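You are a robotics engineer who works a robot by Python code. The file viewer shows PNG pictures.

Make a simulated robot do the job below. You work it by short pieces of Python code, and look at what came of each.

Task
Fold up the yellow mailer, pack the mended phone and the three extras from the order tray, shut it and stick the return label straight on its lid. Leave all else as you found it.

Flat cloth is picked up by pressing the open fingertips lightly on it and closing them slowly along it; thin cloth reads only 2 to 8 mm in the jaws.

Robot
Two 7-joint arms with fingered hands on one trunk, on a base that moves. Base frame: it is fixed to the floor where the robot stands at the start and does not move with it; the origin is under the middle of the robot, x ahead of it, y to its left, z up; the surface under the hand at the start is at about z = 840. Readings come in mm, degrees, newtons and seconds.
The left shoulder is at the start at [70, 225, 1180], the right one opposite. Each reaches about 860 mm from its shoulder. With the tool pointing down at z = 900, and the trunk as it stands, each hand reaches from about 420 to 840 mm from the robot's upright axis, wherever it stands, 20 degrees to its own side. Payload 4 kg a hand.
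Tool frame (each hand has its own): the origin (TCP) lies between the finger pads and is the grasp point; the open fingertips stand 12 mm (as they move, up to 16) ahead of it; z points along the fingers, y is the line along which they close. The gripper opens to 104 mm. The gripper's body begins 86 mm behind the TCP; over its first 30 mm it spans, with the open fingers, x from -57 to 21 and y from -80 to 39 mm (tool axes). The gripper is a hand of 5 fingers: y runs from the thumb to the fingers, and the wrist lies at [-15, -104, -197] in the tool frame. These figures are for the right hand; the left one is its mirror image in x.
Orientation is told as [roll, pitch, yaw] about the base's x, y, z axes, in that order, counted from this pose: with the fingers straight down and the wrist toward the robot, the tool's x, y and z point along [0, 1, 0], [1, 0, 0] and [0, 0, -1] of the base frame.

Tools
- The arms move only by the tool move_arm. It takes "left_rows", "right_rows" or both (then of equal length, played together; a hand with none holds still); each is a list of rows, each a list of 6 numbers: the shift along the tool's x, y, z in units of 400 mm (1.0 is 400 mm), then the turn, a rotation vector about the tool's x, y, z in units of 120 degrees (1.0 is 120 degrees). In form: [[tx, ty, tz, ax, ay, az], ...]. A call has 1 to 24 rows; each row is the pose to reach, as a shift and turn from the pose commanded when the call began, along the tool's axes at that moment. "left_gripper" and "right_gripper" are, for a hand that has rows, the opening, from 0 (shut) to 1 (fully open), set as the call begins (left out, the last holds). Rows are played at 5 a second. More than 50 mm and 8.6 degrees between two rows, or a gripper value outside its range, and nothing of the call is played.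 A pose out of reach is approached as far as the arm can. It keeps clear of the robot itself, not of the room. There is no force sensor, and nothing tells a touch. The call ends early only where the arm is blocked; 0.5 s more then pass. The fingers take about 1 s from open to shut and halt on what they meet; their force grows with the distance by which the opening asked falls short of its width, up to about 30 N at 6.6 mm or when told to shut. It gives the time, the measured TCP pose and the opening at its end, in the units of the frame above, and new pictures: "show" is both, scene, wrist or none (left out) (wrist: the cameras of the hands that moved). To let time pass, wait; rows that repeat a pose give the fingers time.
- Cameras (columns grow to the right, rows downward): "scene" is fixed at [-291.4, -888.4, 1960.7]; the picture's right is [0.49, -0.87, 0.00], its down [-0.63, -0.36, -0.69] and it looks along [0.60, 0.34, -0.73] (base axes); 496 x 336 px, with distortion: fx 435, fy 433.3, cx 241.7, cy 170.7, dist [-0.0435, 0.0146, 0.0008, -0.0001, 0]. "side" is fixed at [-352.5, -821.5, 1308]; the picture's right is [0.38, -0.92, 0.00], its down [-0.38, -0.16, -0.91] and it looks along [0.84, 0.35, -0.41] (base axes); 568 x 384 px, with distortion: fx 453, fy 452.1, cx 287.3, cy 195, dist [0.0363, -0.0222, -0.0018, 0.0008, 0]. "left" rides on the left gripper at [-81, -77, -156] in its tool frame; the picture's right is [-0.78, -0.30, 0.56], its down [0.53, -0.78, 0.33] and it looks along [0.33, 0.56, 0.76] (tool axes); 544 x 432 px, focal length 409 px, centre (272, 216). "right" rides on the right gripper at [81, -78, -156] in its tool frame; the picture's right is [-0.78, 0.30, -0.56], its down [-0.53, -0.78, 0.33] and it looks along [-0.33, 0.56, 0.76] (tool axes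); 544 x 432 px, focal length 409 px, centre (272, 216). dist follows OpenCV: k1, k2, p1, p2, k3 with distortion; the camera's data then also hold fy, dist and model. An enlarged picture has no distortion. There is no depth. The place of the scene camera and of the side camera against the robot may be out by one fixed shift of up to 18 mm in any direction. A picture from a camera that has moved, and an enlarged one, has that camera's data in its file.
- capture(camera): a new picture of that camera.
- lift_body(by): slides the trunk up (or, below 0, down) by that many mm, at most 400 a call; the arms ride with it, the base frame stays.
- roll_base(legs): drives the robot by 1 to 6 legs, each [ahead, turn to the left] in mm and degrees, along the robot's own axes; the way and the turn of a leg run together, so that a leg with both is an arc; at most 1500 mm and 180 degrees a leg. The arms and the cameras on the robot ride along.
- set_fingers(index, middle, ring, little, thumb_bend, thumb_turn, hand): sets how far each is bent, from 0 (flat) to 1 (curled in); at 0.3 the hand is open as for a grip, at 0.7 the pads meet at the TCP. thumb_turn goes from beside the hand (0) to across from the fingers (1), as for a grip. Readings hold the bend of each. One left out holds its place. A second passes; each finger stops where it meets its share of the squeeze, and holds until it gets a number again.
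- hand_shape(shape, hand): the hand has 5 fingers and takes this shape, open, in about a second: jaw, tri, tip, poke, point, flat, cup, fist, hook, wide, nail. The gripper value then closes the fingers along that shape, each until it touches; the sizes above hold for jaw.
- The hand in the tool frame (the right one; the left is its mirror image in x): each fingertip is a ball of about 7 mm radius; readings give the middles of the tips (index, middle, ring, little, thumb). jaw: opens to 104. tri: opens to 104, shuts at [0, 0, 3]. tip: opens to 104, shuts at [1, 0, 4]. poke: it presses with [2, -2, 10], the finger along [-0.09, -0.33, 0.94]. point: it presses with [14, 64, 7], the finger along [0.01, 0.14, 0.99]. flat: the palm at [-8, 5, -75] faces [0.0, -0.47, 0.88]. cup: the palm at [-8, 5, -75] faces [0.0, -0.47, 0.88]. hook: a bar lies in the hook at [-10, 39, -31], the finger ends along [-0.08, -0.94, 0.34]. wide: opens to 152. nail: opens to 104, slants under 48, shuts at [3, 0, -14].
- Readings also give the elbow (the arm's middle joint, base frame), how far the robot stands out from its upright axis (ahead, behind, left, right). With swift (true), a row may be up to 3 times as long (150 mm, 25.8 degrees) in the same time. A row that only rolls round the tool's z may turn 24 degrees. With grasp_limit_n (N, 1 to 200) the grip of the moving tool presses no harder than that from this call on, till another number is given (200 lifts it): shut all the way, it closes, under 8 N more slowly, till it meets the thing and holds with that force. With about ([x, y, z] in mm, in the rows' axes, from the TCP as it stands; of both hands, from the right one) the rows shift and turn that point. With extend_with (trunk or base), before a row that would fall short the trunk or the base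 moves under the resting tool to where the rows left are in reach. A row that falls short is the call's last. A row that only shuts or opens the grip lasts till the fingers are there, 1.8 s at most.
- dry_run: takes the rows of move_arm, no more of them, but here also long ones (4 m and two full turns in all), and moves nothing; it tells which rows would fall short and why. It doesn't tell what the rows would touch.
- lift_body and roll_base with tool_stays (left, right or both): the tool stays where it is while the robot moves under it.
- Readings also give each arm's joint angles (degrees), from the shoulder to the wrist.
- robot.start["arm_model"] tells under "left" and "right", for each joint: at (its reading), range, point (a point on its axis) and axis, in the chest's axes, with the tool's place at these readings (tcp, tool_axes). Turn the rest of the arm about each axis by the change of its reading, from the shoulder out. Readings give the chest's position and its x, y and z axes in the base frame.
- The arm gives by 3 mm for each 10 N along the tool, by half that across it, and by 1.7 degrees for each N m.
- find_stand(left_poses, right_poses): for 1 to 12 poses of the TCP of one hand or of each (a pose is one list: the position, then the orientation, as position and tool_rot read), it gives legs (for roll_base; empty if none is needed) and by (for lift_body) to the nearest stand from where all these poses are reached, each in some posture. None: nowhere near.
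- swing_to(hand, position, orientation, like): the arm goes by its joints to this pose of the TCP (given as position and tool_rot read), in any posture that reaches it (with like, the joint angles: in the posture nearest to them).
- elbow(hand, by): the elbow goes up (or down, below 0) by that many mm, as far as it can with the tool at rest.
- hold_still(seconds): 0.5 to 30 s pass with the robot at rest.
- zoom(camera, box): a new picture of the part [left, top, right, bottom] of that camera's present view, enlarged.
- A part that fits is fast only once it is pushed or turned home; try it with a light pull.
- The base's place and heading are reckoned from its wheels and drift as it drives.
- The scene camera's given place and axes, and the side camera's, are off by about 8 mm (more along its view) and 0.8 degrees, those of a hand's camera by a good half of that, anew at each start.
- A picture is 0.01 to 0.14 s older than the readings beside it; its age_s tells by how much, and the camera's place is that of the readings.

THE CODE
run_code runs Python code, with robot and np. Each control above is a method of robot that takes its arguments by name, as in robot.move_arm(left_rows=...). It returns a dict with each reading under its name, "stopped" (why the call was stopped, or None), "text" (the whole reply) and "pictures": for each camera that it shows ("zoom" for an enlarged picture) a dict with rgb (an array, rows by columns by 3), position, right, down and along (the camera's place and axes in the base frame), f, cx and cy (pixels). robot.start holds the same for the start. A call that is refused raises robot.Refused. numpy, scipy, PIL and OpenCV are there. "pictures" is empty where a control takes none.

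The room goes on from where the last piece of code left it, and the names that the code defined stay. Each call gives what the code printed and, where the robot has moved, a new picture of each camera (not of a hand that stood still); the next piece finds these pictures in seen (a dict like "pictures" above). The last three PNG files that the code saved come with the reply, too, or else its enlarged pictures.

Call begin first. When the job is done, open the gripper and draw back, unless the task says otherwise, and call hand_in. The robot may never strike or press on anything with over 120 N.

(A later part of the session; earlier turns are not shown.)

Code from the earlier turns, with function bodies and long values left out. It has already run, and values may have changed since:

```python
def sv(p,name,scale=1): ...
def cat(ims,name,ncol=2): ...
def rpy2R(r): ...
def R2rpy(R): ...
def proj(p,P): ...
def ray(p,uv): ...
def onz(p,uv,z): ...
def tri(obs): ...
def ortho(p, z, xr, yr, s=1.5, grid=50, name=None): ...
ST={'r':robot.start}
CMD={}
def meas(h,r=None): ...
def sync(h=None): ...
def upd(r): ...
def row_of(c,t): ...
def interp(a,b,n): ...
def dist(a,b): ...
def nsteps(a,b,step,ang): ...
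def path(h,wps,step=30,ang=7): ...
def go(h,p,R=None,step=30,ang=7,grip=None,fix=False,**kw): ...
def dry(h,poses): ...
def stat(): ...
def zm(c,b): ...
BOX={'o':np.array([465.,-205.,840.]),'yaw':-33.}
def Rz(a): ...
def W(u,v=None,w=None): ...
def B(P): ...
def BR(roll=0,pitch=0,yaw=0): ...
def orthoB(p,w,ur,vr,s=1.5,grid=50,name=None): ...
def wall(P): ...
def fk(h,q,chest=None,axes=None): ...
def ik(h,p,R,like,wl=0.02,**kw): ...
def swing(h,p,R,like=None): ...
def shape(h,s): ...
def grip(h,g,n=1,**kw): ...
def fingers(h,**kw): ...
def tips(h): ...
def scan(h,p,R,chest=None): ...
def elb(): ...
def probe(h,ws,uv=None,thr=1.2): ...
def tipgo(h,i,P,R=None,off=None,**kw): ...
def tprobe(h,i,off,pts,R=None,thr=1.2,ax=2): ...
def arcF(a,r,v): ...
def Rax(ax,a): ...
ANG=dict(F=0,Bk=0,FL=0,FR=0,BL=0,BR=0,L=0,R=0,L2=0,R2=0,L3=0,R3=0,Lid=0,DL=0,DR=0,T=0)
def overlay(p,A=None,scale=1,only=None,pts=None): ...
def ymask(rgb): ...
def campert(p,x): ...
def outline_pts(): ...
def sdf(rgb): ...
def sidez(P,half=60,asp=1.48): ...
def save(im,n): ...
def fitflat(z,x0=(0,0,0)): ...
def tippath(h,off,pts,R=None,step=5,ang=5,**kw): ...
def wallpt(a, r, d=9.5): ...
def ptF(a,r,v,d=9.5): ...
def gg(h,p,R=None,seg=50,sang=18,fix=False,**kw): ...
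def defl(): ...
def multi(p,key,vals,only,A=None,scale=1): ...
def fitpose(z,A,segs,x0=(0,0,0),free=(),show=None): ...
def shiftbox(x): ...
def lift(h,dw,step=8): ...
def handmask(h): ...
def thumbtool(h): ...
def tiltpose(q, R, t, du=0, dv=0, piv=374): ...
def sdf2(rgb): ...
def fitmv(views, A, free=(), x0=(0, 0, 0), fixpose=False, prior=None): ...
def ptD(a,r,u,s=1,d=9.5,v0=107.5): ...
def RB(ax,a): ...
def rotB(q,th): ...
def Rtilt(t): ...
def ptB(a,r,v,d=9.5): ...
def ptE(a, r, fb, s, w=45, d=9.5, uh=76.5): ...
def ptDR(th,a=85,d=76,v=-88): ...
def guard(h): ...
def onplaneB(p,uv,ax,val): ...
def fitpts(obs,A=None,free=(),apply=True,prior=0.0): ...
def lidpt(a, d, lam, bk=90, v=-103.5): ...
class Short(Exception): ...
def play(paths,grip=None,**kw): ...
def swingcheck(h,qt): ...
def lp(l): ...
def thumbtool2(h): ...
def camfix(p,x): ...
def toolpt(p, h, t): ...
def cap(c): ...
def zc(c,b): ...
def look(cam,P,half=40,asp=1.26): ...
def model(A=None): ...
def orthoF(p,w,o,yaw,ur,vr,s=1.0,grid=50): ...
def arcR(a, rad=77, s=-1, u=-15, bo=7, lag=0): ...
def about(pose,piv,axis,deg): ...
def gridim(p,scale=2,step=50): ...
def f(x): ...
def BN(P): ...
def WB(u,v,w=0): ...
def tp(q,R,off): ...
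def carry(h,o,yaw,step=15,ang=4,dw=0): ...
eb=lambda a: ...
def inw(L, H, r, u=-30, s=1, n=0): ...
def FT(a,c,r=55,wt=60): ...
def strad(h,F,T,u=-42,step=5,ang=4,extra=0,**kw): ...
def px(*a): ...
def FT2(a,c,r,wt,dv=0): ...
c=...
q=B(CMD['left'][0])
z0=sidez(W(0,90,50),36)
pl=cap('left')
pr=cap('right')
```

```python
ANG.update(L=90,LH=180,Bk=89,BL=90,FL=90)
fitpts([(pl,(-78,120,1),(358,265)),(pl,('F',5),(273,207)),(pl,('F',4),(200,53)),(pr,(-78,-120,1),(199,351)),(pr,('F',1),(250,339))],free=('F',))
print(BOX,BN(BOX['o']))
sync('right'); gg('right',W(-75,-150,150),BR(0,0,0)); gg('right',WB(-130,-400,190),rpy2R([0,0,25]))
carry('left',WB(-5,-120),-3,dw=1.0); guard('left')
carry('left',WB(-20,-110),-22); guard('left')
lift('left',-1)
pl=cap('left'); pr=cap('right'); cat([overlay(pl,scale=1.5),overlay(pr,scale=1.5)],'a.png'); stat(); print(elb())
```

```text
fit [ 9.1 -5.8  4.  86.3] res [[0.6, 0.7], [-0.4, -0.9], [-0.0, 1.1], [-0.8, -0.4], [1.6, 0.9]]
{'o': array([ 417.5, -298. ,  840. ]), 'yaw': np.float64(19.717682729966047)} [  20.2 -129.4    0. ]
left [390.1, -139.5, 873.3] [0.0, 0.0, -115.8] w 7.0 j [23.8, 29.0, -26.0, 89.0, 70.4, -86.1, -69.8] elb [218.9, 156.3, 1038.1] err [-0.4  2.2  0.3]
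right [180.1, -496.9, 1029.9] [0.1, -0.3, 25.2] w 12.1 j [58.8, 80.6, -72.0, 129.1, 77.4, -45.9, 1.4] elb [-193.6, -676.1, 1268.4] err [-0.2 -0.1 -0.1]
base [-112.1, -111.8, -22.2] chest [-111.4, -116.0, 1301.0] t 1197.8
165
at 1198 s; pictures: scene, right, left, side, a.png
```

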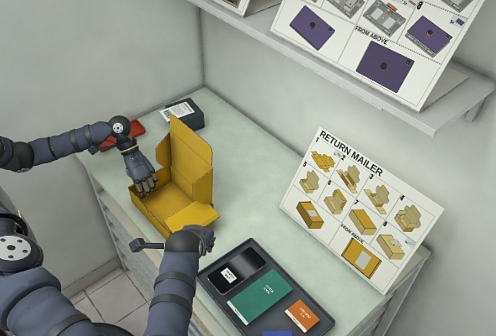

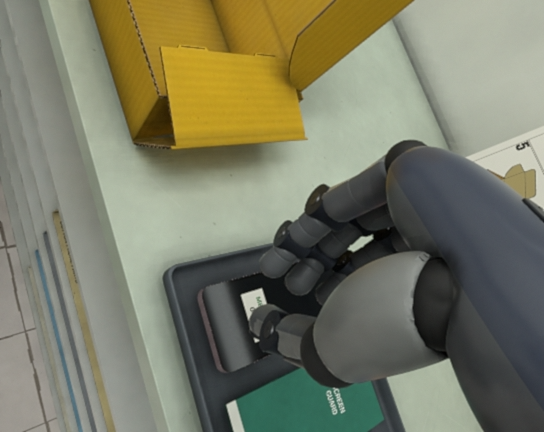

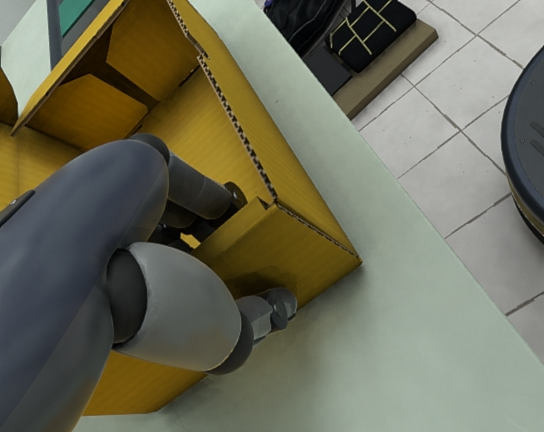

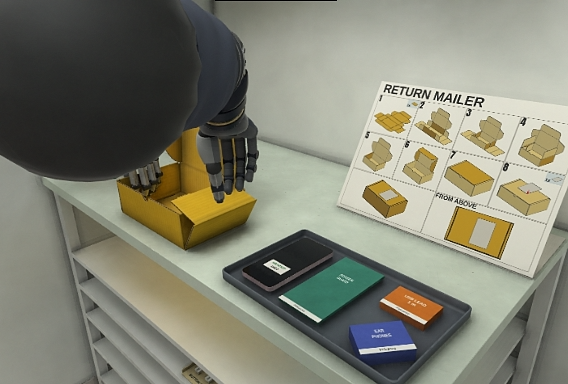

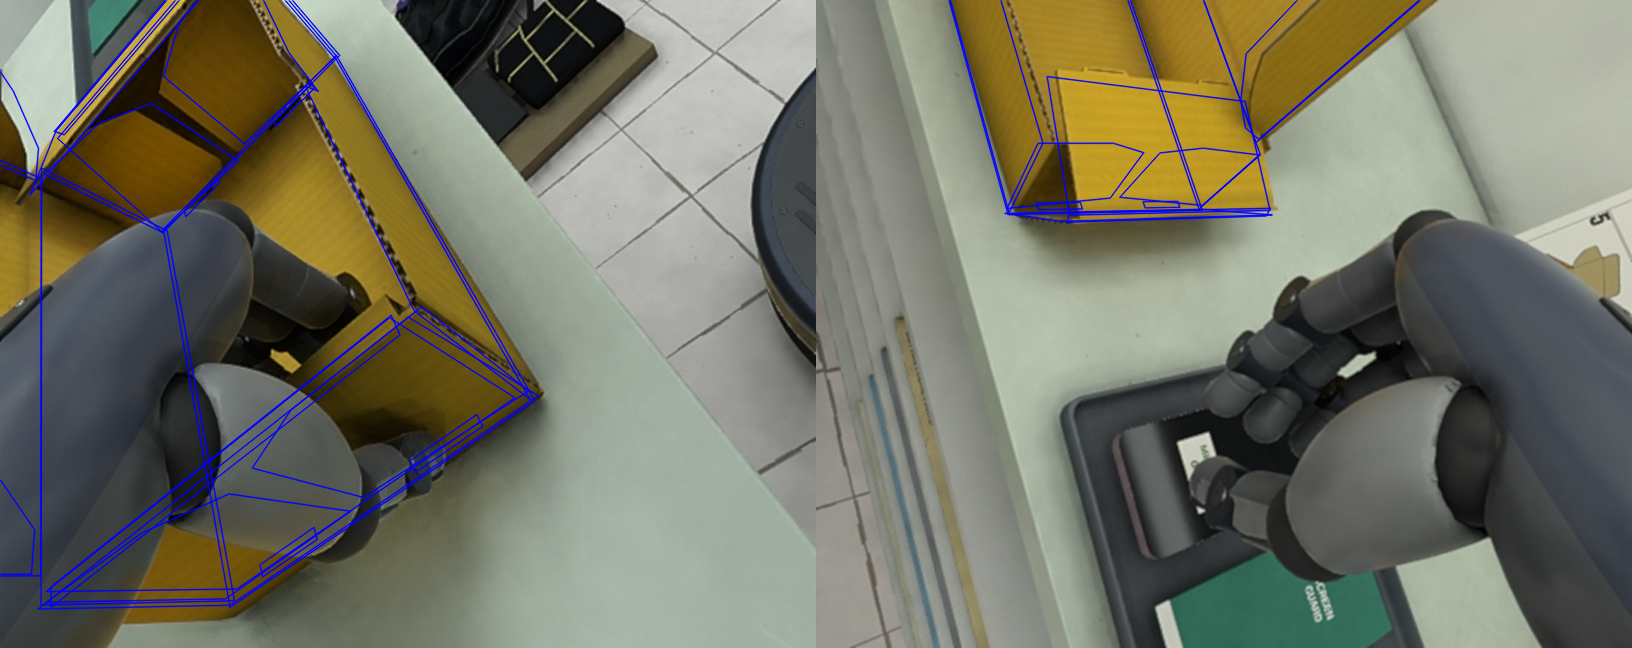

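```python
grip('left',0.75,n=3,grasp_limit_n=200); upd(robot.hold_still(seconds=2))
sync('right'); gg('right',W(-42,-150,165),BR(0,-25,88),grip=0.9,fix=True)
pl=cap('left'); pr=cap('right'); z=look('right',W(0,112,10),60)
cat([overlay(pl,scale=1.5),overlay(pr,scale=1.5)],'a.png'); cat([gridim(z,1.5),gridim(pr,1.5)],'b.png'); stat()
```

```text
left [390.4, -140.2, 872.4] [-0.1, 0.0, -115.9] w 77.5 j [23.4, 28.3, -25.2, 88.9, 69.7, -86.7, -70.1] elb [217.7, 153.0, 1037.5] err [-0.1  1.5 -0.6]
right [292.9, -390.7, 1005.0] [0.3, -24.7, 66.2] w 93.5 j [52.2, 51.7, -66.8, 97.8, 123.0, -49.9, -70.1] elb [-59.3, -648.2, 1173.1] err [ 1.1 -1.8  0. ]
base [-112.1, -111.8, -22.2] chest [-111.0, -116.7, 1300.5] t 1207.8
at 1208 s; pictures: scene, right, left, side, a.png, b.png
```

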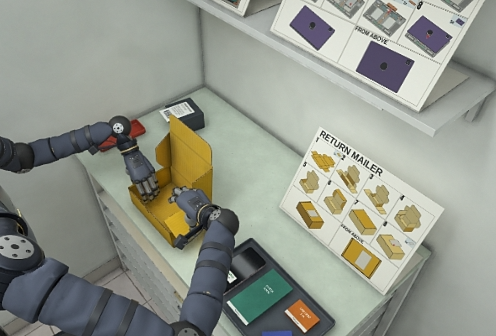

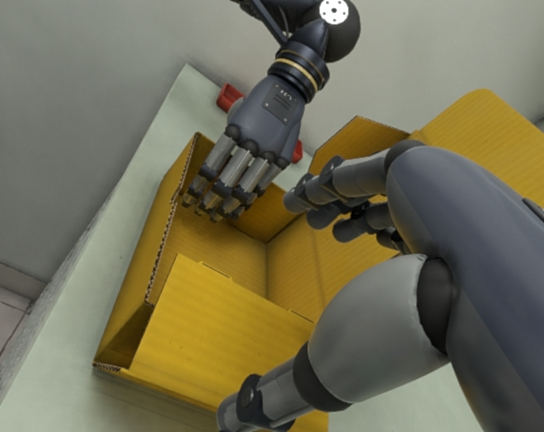

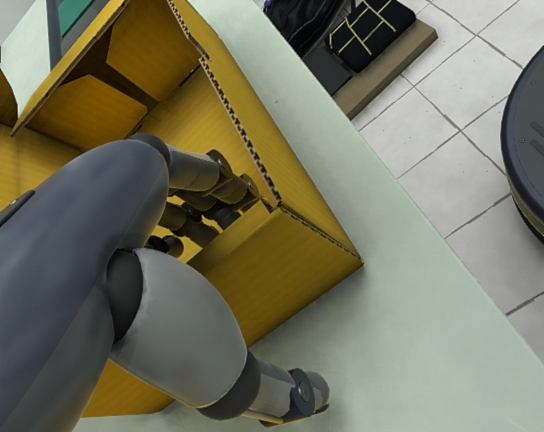

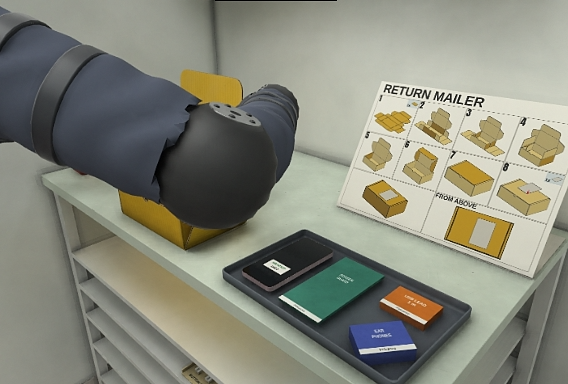

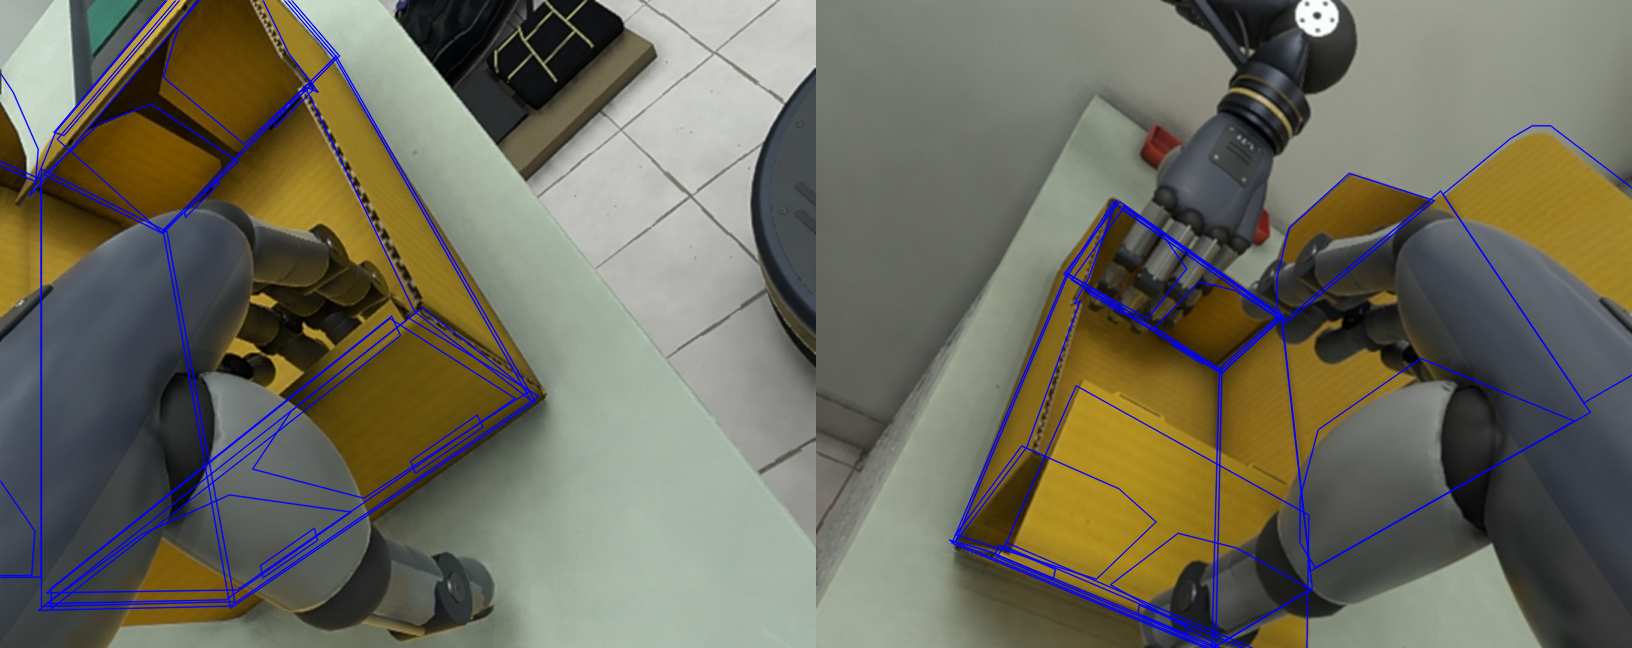

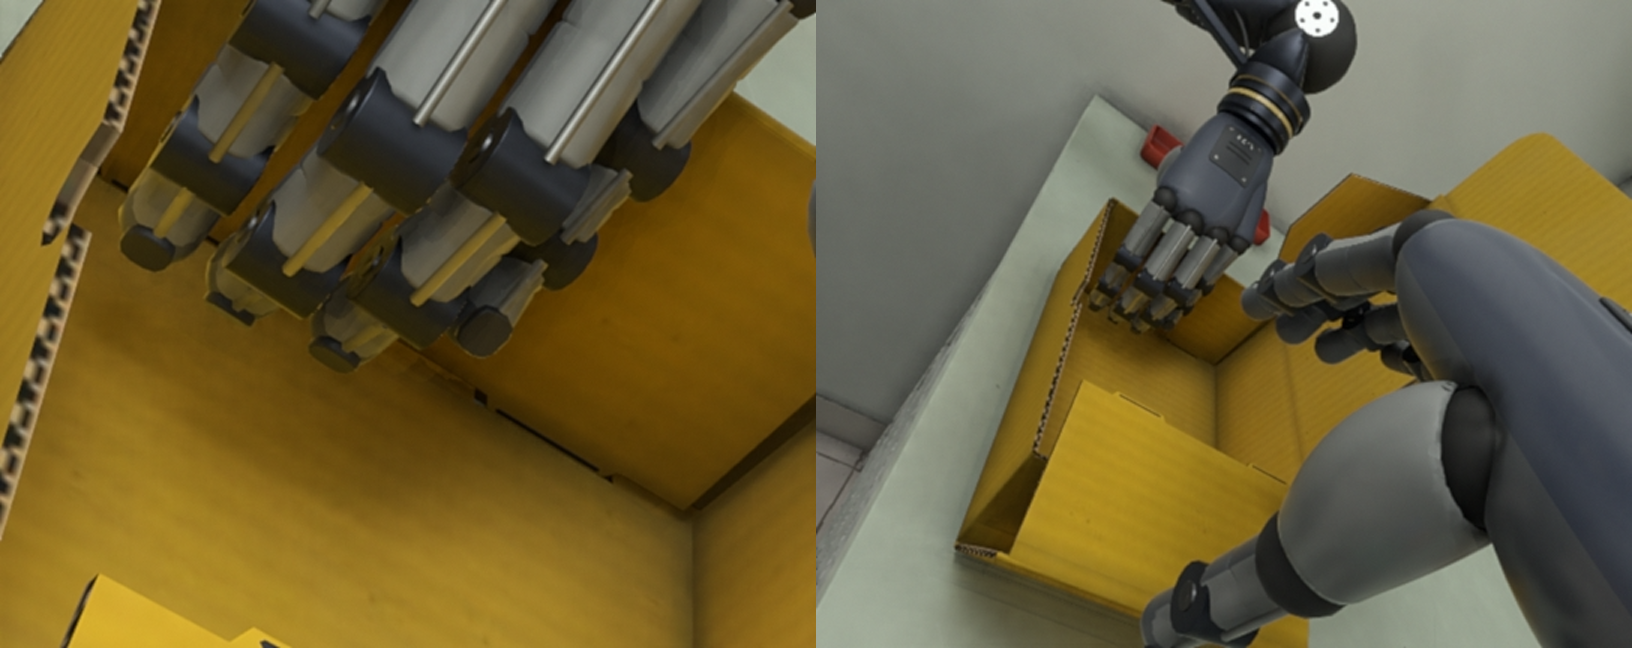

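```python
s=1.5
fitpts([(pr,(-78,-120,1),px(140,549)),(pr,(-78,120,1),px(244,268)),(pr,(75,111,3.4),px(399,366)),(pl,(-78,120,1),px(545,396)),(pr,('R3',1),px(266,381)),(pr,('F',1),px(226,458))],free=('F','RH'),prior=0.02)
sync('left'); go('left',W(-42,116,33),BR(0,0,-90),step=4,fix=True); grip('left',0,n=3,grasp_limit_n=18); print(ST['r']['left_gripper_width'])
sync('right')
strad('right',(100,135),(195,72),step=12,ang=6)
strad('right',(95,118),(175,52),step=8)
ims=[]
for F,T in (((88,112),(158,54)),((80,106),(144,58)),((70,102),(135,58)),((62,100),(127,58))): 
    strad('right',F,T)
    if T[0] in (144,127): ims+=[cap('left')['rgb'],cap('right')['rgb']]
cat(ims,'a.png'); stat()
```

```text
fit [ -0.6   3.5   2.2  88.8 107.3] res [[-0.7, -0.3], [-1.2, 0.9], [0.9, 1.6], [3.8, -0.1], [1.2, 1.5], [0.6, -1.8]]
6.9
pitch -34 g 0.95 F [-31. -98. 134.] T [ -41. -194.   73.] want [100. 135.] [195.  72.] defl [0.6 1.5 0.2]
pitch -40 g 0.85 F [-31. -96. 115.] T [ -41. -172.   52.] want [ 95. 118.] [175.  52.] defl [ 0.4  0.3 -0.8]
pitch -40 g 0.73 F [-30. -87. 111.] T [ -41. -156.   55.] want [ 88. 112.] [158.  54.] defl [ 0.3  0.7 -0.1]
pitch -37 g 0.62 F [-31. -79. 105.] T [ -42. -144.   58.] want [ 80. 106.] [144.  58.] defl [-0.2  1.  -0.3]
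pitch -34 g 0.61 F [-31. -69. 101.] T [ -41. -134.   57.] want [ 70. 102.] [135.  58.] defl [0.3 1.8 0.2]
pitch -33 g 0.6 F [-32. -63.  99.] T [ -42. -130.   56.] want [ 62. 100.] [127.  58.] defl [-0.3 -0.   0.2]
left [389.0, -138.5, 873.6] [0.0, 0.1, -110.0] w 4.8 j [21.0, 28.8, -23.7, 91.6, 67.8, -83.9, -64.9] elb [209.0, 160.2, 1033.2] err [1.5 0.2 0.6]
right [315.2, -338.1, 921.7] [-0.4, -33.1, 70.2] w 63.2 j [42.5, 38.4, -65.6, 82.1, 129.7, -50.9, -90.2] elb [-30.2, -597.3, 1108.2] err [-0.3  0.1  0.2]
base [-112.1, -111.8, -22.2] chest [-111.4, -115.6, 1301.3] t 1219.5
at 1220 s; pictures: scene, right, left, side, a.png
```

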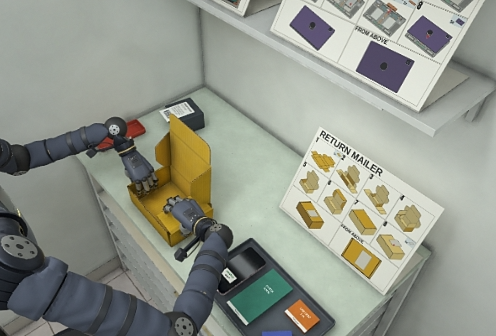

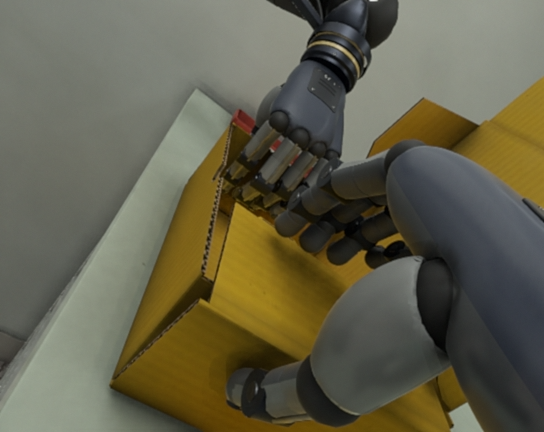

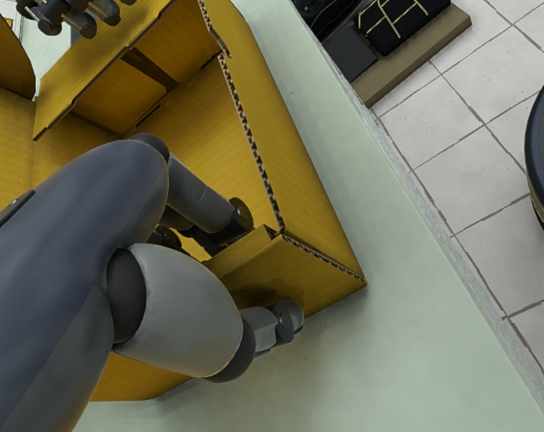

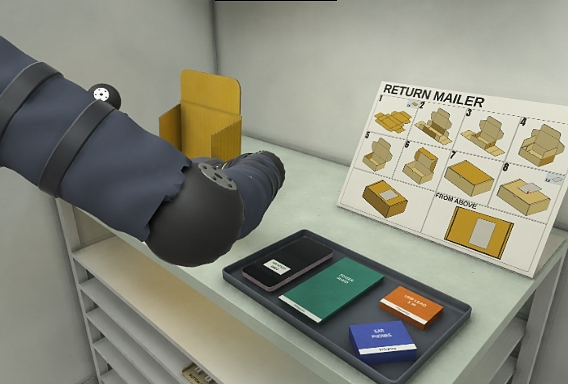

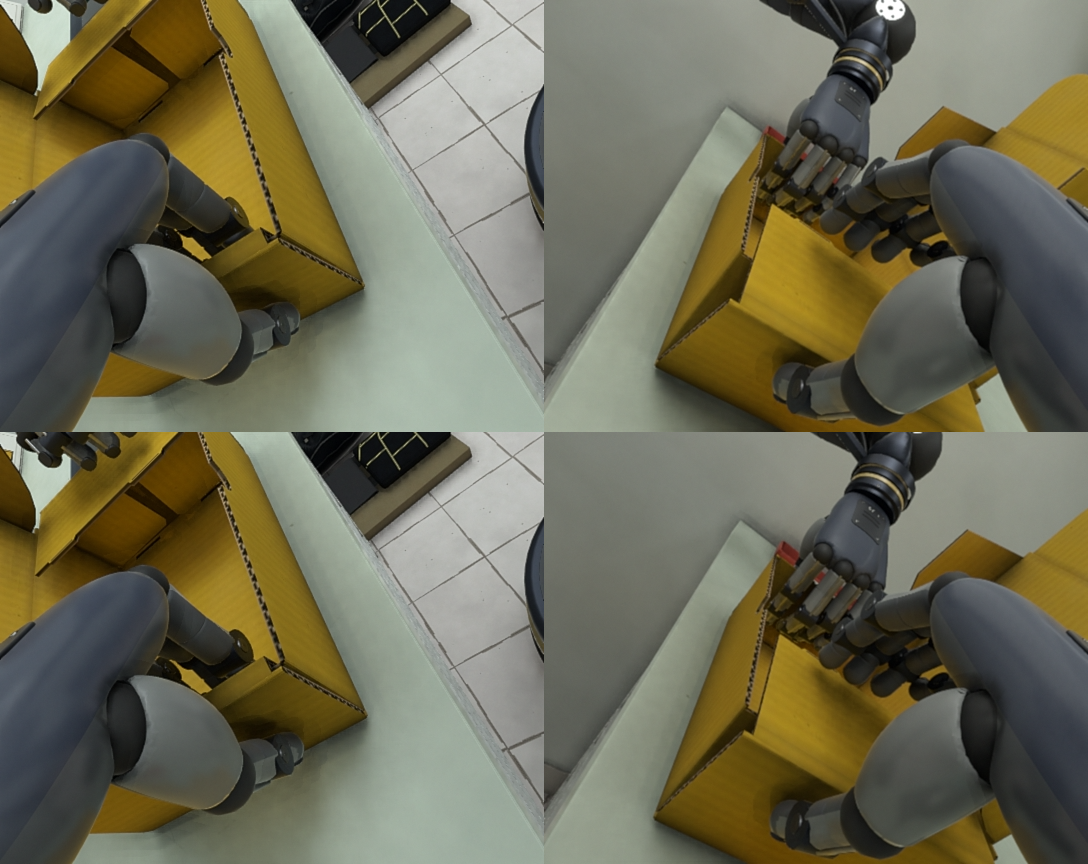

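```python
strad('right',(60,94),(122,58))
ims=[cap('left')['rgb'],cap('right')['rgb']]
for c in (190,197,204,211,218,225):
    strad('right',*FT2(90,c,50,58-max(0,c-195)*0.45,4.5),step=3)
    if defl()[1][2]>4.5: break
ims+=[cap('left')['rgb'],cap('right')['rgb']]
cat(ims,'a.png'); print(c,defl())
```

```text
pitch -30 g 0.55 F [-31. -60.  93.] T [ -41. -122.   58.] want [60. 94.] [122.  58.] defl [0.3 0.4 0.4]
pitch -21 g 0.47 F [-32. -63.  81.] T [ -44. -127.   58.] want [63. 83.] [123.  60.] defl [-1.1  1.7 -0.6]
pitch -17 g 0.45 F [-32. -73.  75.] T [ -42. -116.   62.] want [63. 77.] [123.  59.] defl [-0.8  0.   0.4]
pitch -14 g 0.44 F [-31. -64.  71.] T [ -42. -121.   56.] want [64. 70.] [123.  56.] defl [-0.2  1.5  0.8]
pitch -11 g 0.41 F [-32. -67.  65.] T [ -44. -120.   54.] want [66. 64.] [123.  53.] defl [-1.8  0.4  1.2]
pitch -9 g 0.39 F [-32. -68.  61.] T [ -43. -122.   51.] want [69. 58.] [123.  50.] defl [-0.7  1.4  2.3]
pitch -7 g 0.35 F [-32. -72.  55.] T [ -43. -120.   50.] want [72. 53.] [123.  46.] defl [-1.   0.3  2.8]
225 [array([0.7, 1.1, 1. ]), array([-1. ,  0.3,  2.8])]
at 1227 s; pictures: scene, right, side, a.png
```

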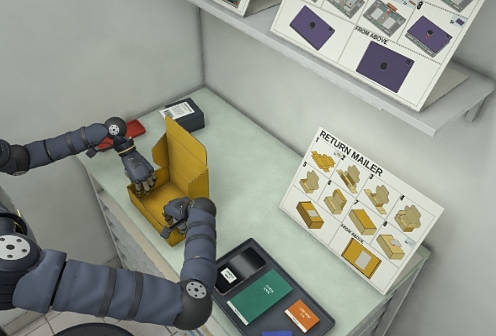

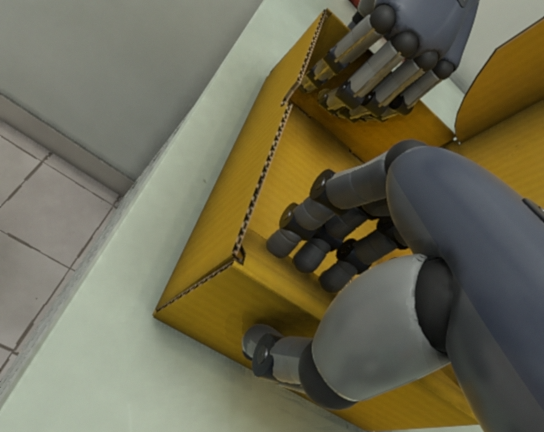

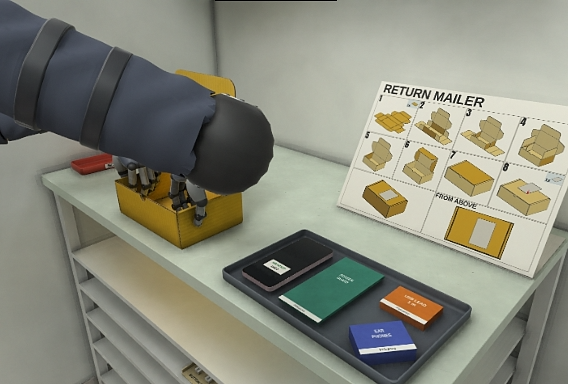

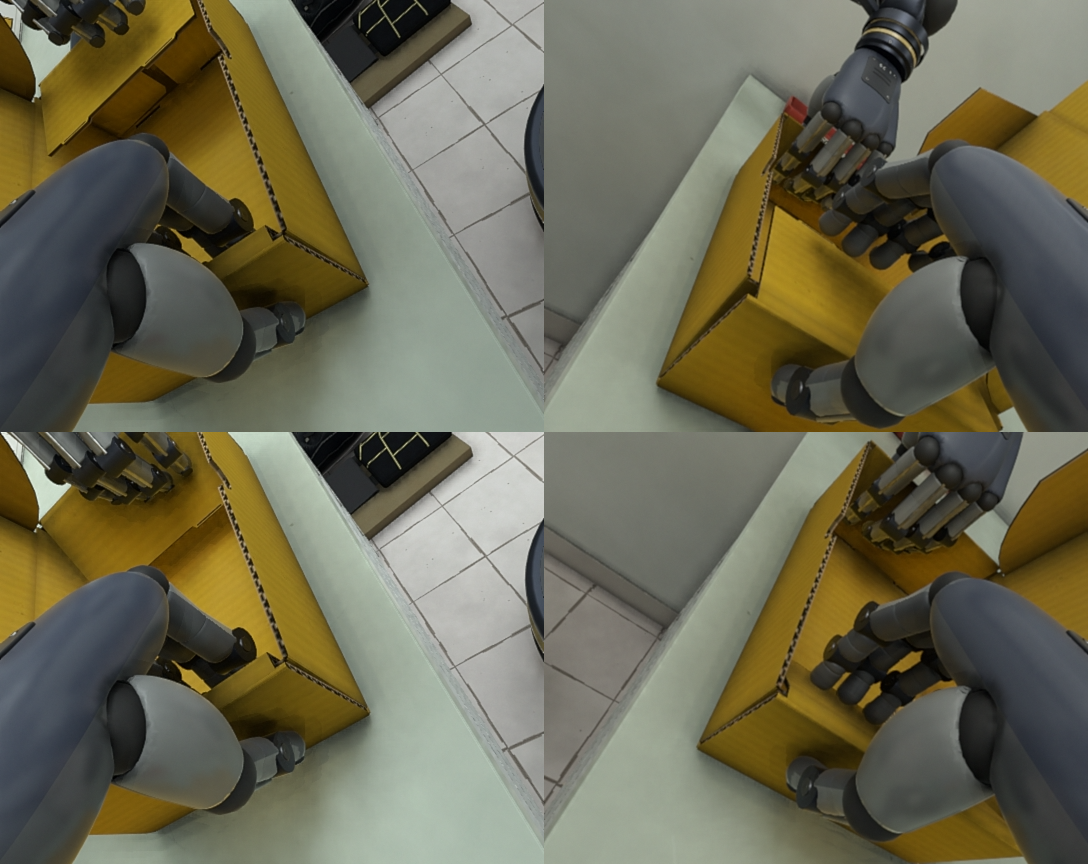

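```python
grip('left',0.4,n=2,grasp_limit_n=200)
for c,r,wt in ((232,51,42),(239,52,37),(246,53,33),(252,54,30),(258,54,28)):
    strad('right',*FT2(90,c,r,wt,1.0),step=3)
    if defl()[1][2]>5: break
ims=[cap('left')['rgb'],cap('right')['rgb']]
if c==258:
    sync('right'); go('right',W(-42,-110,33),BR(0,0,90),step=3)
    for F in (8,16,28):
        grip('right',0,n=3,grasp_limit_n=F); print(F,ST['r']['right_gripper_width'],B(tips('right'))[[0,1,2,4]].round(1).tolist(),defl()[1])
    upd(robot.hold_still(seconds=3)); print(ST['r']['right_gripper_width'])
ims+=[cap('left')['rgb'],cap('right')['rgb']]
cat(ims,'a.png')
```

```text
pitch -3 g 0.35 F [-31. -74.  47.] T [ -43. -126.   45.] want [75. 47.] [126.  44.] defl [-0.1  1.1  1.5]
pitch -2 g 0.32 F [-30. -79.  42.] T [ -42. -121.   42.] want [79. 41.] [126.  39.] defl [-0.1  0.4  1.7]
pitch -1 g 0.27 F [-32. -84.  38.] T [ -43. -121.   38.] want [83. 36.] [126.  35.] defl [-1.2  1.2  1.9]
pitch 0 g 0.23 F [-31. -87.  36.] T [ -43. -121.   37.] want [88. 32.] [126.  32.] defl [-0.4  0.7  3.4]
pitch 1 g 0.18 F [-32. -89.  35.] T [ -42. -121.   36.] want [93. 29.] [126.  30.] defl [-0.4  2.9  5.7]
8 22.3 [[-48.4, -87.9, 33.3], [-31.5, -87.6, 34.9], [-15.2, -88.1, 37.3], [-42.2, -121.8, 36.0]] [-0.5  3.6  4.4]
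16 23.2 [[-47.2, -88.2, 33.8], [-30.3, -87.9, 35.5], [-13.4, -88.0, 39.8], [-42.0, -120.6, 35.3]] [0.6 3.3 4.9]
28 21.6 [[-47.1, -88.5, 33.9], [-30.2, -88.2, 35.6], [-12.9, -89.4, 38.1], [-42.2, -120.0, 35.6]] [0.7 3.  5. ]
21.6
at 1239 s; pictures: scene, right, left, side, a.png
```

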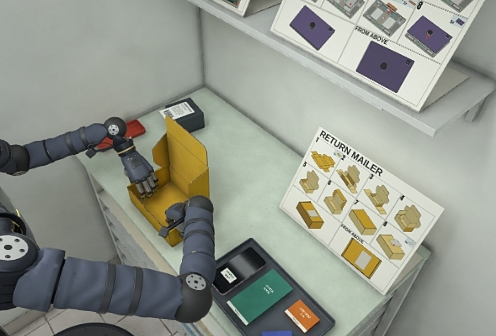

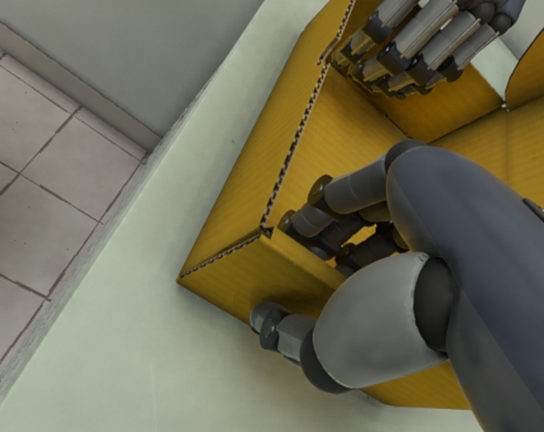

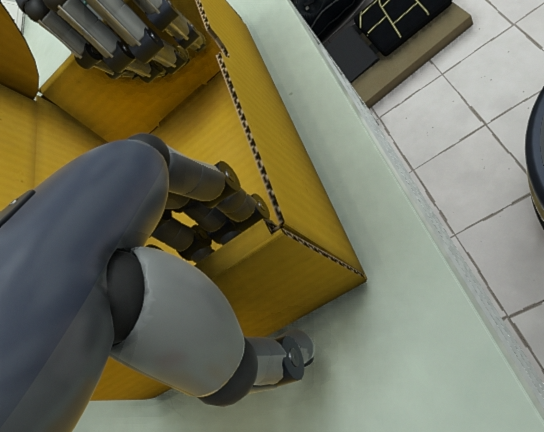

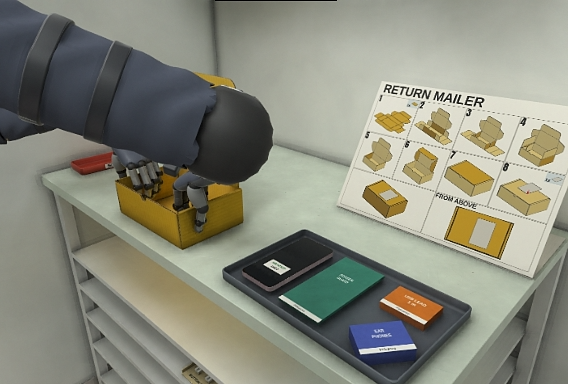

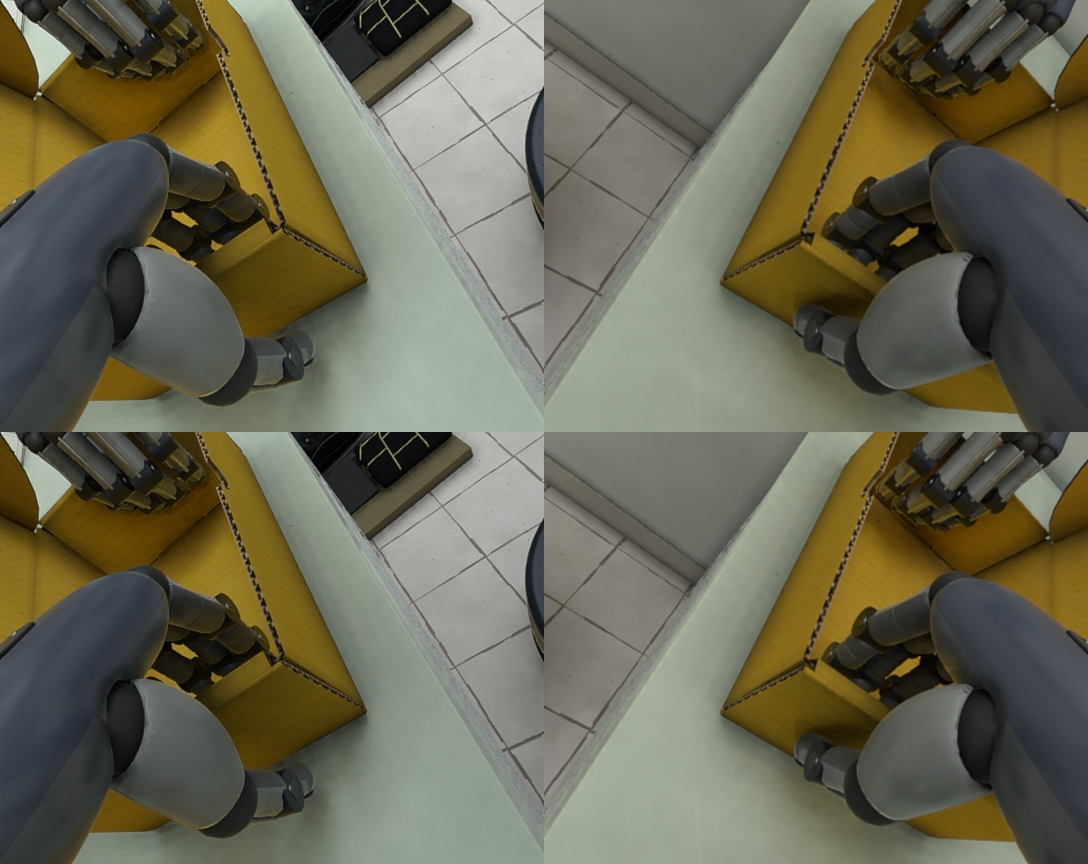

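```python
ims=[look('left',W(0,-100,5),60)['rgb']]
for dw in (3,3,2):
    lift('right',dw,3); upd(robot.hold_still(seconds=1)); print(ST['r']['right_gripper_width'],B(tips('right'))[[0,1,2,4]].round(1).tolist(),defl()[1])
ims+=[look('left',W(0,-100,5),60)['rgb']]
cat(ims,'a.png')
```

```text
21.2 [[-47.1, -88.7, 34.0], [-30.2, -88.4, 35.6], [-12.9, -89.6, 38.1], [-42.2, -120.2, 35.7]] [0.8 2.8 2.1]
21.1 [[-46.9, -91.0, 32.9], [-30.0, -90.8, 34.5], [-12.8, -92.0, 36.9], [-42.1, -122.5, 34.8]] [ 0.9  0.5 -1.9]
20.8 [[-46.6, -91.8, 33.7], [-29.7, -91.6, 35.3], [-13.5, -92.6, 38.7], [-41.7, -123.3, 35.6]] [ 1.3 -0.3 -3.1]
at 1244 s; pictures: scene, right, side, a.png
```

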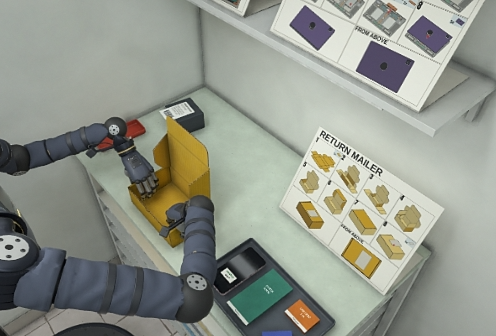

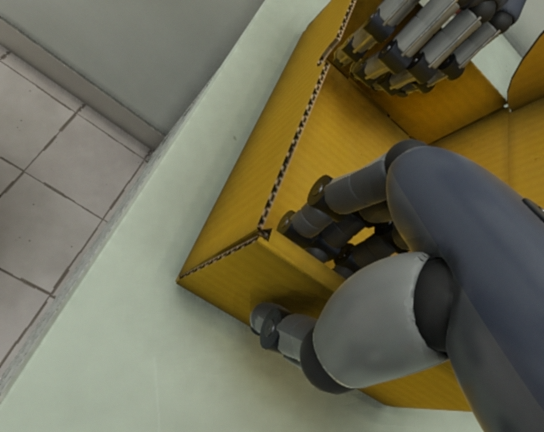

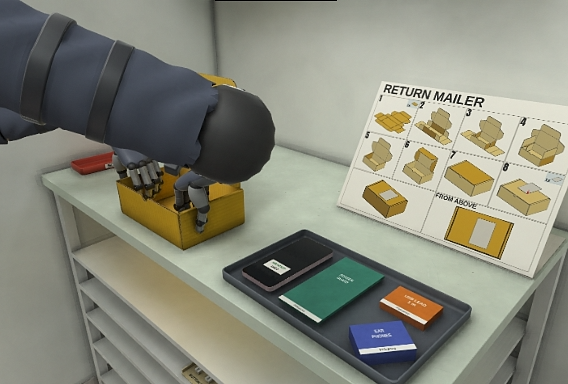

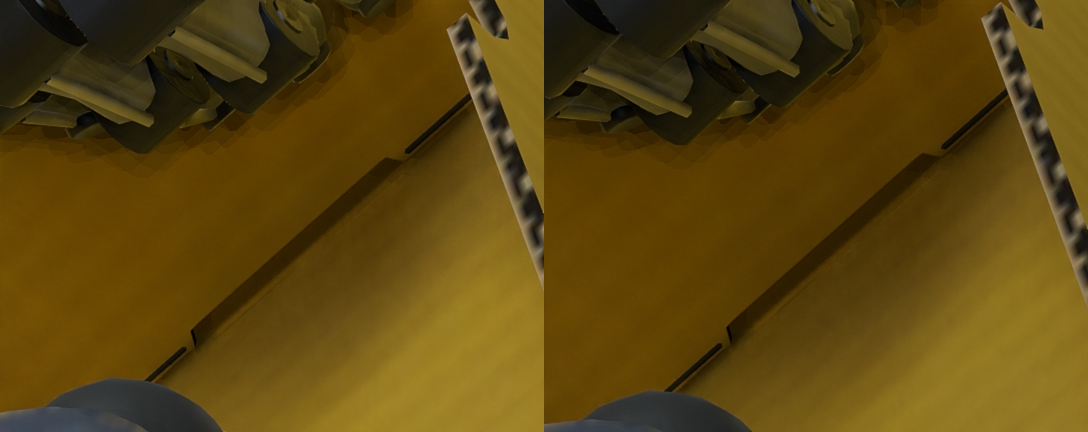

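```python
sync('right'); grip('right',0.3,n=2,grasp_limit_n=200)
go('right',W(-40,-105,21),BR(0,3,90),step=4,fix=True)
print(B(tips('right'))[[0,1,2,4]].round(1).tolist())
grip('right',0,n=4,grasp_limit_n=30); print(ST['r']['right_gripper_width'],B(tips('right'))[[0,1,2,4]].round(1).tolist(),defl()[1])
for pt in (0,-3,-6):
    if ST['r']['right_gripper_width']<10.5: break
    go('right',W(-40,-106,22),BR(0,pt,90),ang=1.5); print(pt,ST['r']['right_gripper_width'],B(tips('right'))[[0,1,2,4]].round(1).tolist(),defl()[1])
upd(robot.hold_still(seconds=2)); print(ST['r']['right_gripper_width'])
cat([look('left',W(0,-100,5),60)['rgb'],cap('right')['rgb']],'a.png')
```

```text
[[-45.6, -83.7, 15.1], [-28.5, -82.7, 14.8], [-12.6, -84.5, 19.1], [-39.4, -126.8, 18.1]]
15.2 [[-47.4, -93.0, 17.1], [-28.6, -92.7, 18.5], [-12.6, -92.5, 21.7], [-41.4, -110.3, 22.1]] [ 0.4 -0.6 -0.3]
0 13.0 [[-48.0, -94.4, 20.3], [-28.2, -93.5, 21.5], [-11.6, -94.5, 24.2], [-41.0, -112.9, 23.6]] [ 0.9 -0.6  1.1]
-3 11.1 [[-54.0, -97.4, 19.2], [-28.5, -96.3, 19.8], [-11.5, -94.0, 22.8], [-40.7, -114.7, 19.3]] [ 1.3 -0.7 -0.8]
-6 11.1 [[-50.0, -96.2, 19.4], [-28.3, -96.1, 20.8], [-11.3, -94.0, 23.9], [-38.6, -114.3, 20.1]] [ 1.5 -0.7 -0.3]
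9.6
at 1253 s; pictures: scene, right, side, a.png
```

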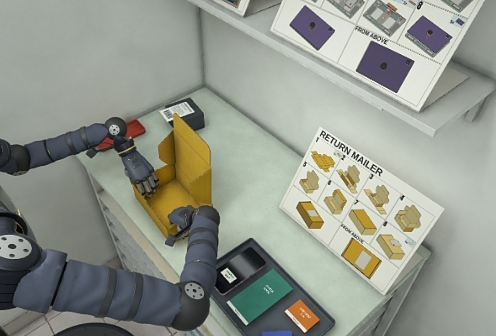

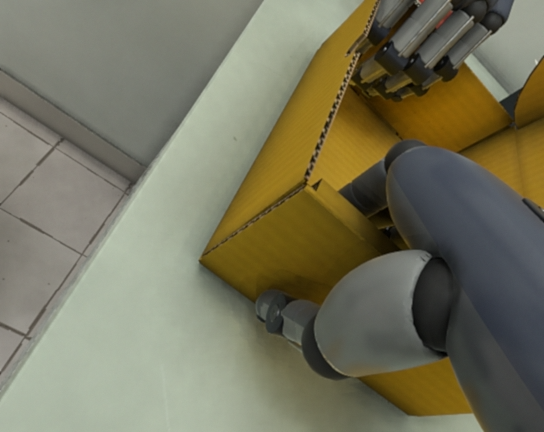

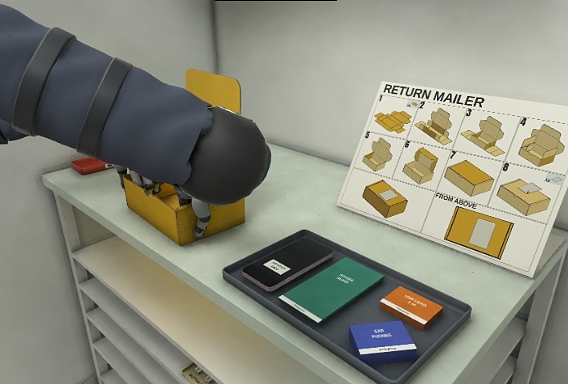

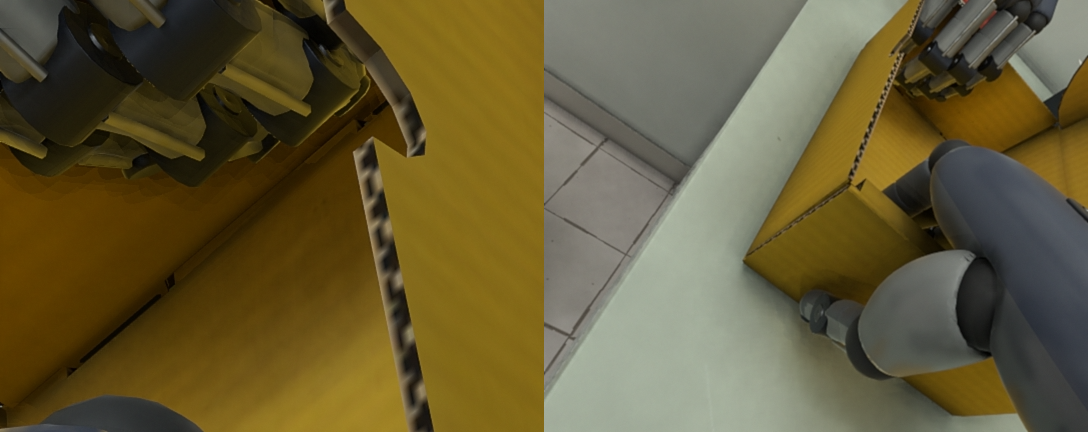

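```python
go('right',W(-40,-106,21),BR(0,0,90),ang=2); upd(robot.hold_still(seconds=1)); print(ST['r']['right_gripper_width'])
grip('right',0.45,n=3,grasp_limit_n=200)
sync('left'); q=B(CMD['left'][0]); go('left',W(q[0]+8,q[1],q[2]+20),step=6); go('left',W(q[0]+6,q[1],125),step=15); guard('left')
go('right',W(-40,-106,125),step=15)
sync('left'); gg('left',W(-70,120,170),BR(0,0,-60))
sync('right'); gg('right',W(-70,-120,170),BR(0,0,55))
pl=cap('left'); pr=cap('right'); ANG.update(R=90,RH=180,BR=90,FR=90)
cat([gridim(pl,1.5),gridim(pr,1.5)],'a.png'); cat([look('left',W(0,-112,20),70)['rgb'],look('right',W(0,112,20),70)['rgb']],'b.png'); stat()
```

```text
8.8
left [362.0, -128.8, 1009.5] [0.0, -0.1, -79.8] w 41.3 j [17.6, 32.8, -13.7, 122.3, 58.3, -90.3, -19.1] elb [200.0, 186.9, 1042.8] err [-0.5 -3.4 -0.5]
right [281.6, -350.1, 1009.8] [0.1, -0.5, 35.3] w 47.0 j [73.0, 47.5, -88.6, 119.7, 62.9, -50.1, 19.8] elb [-8.3, -650.0, 1235.3] err [ 0.5  1.  -0.2]
base [-112.1, -111.8, -22.2] chest [-111.7, -115.8, 1302.2] t 1265.9
at 1266 s; pictures: scene, right, left, side, a.png, b.png
```

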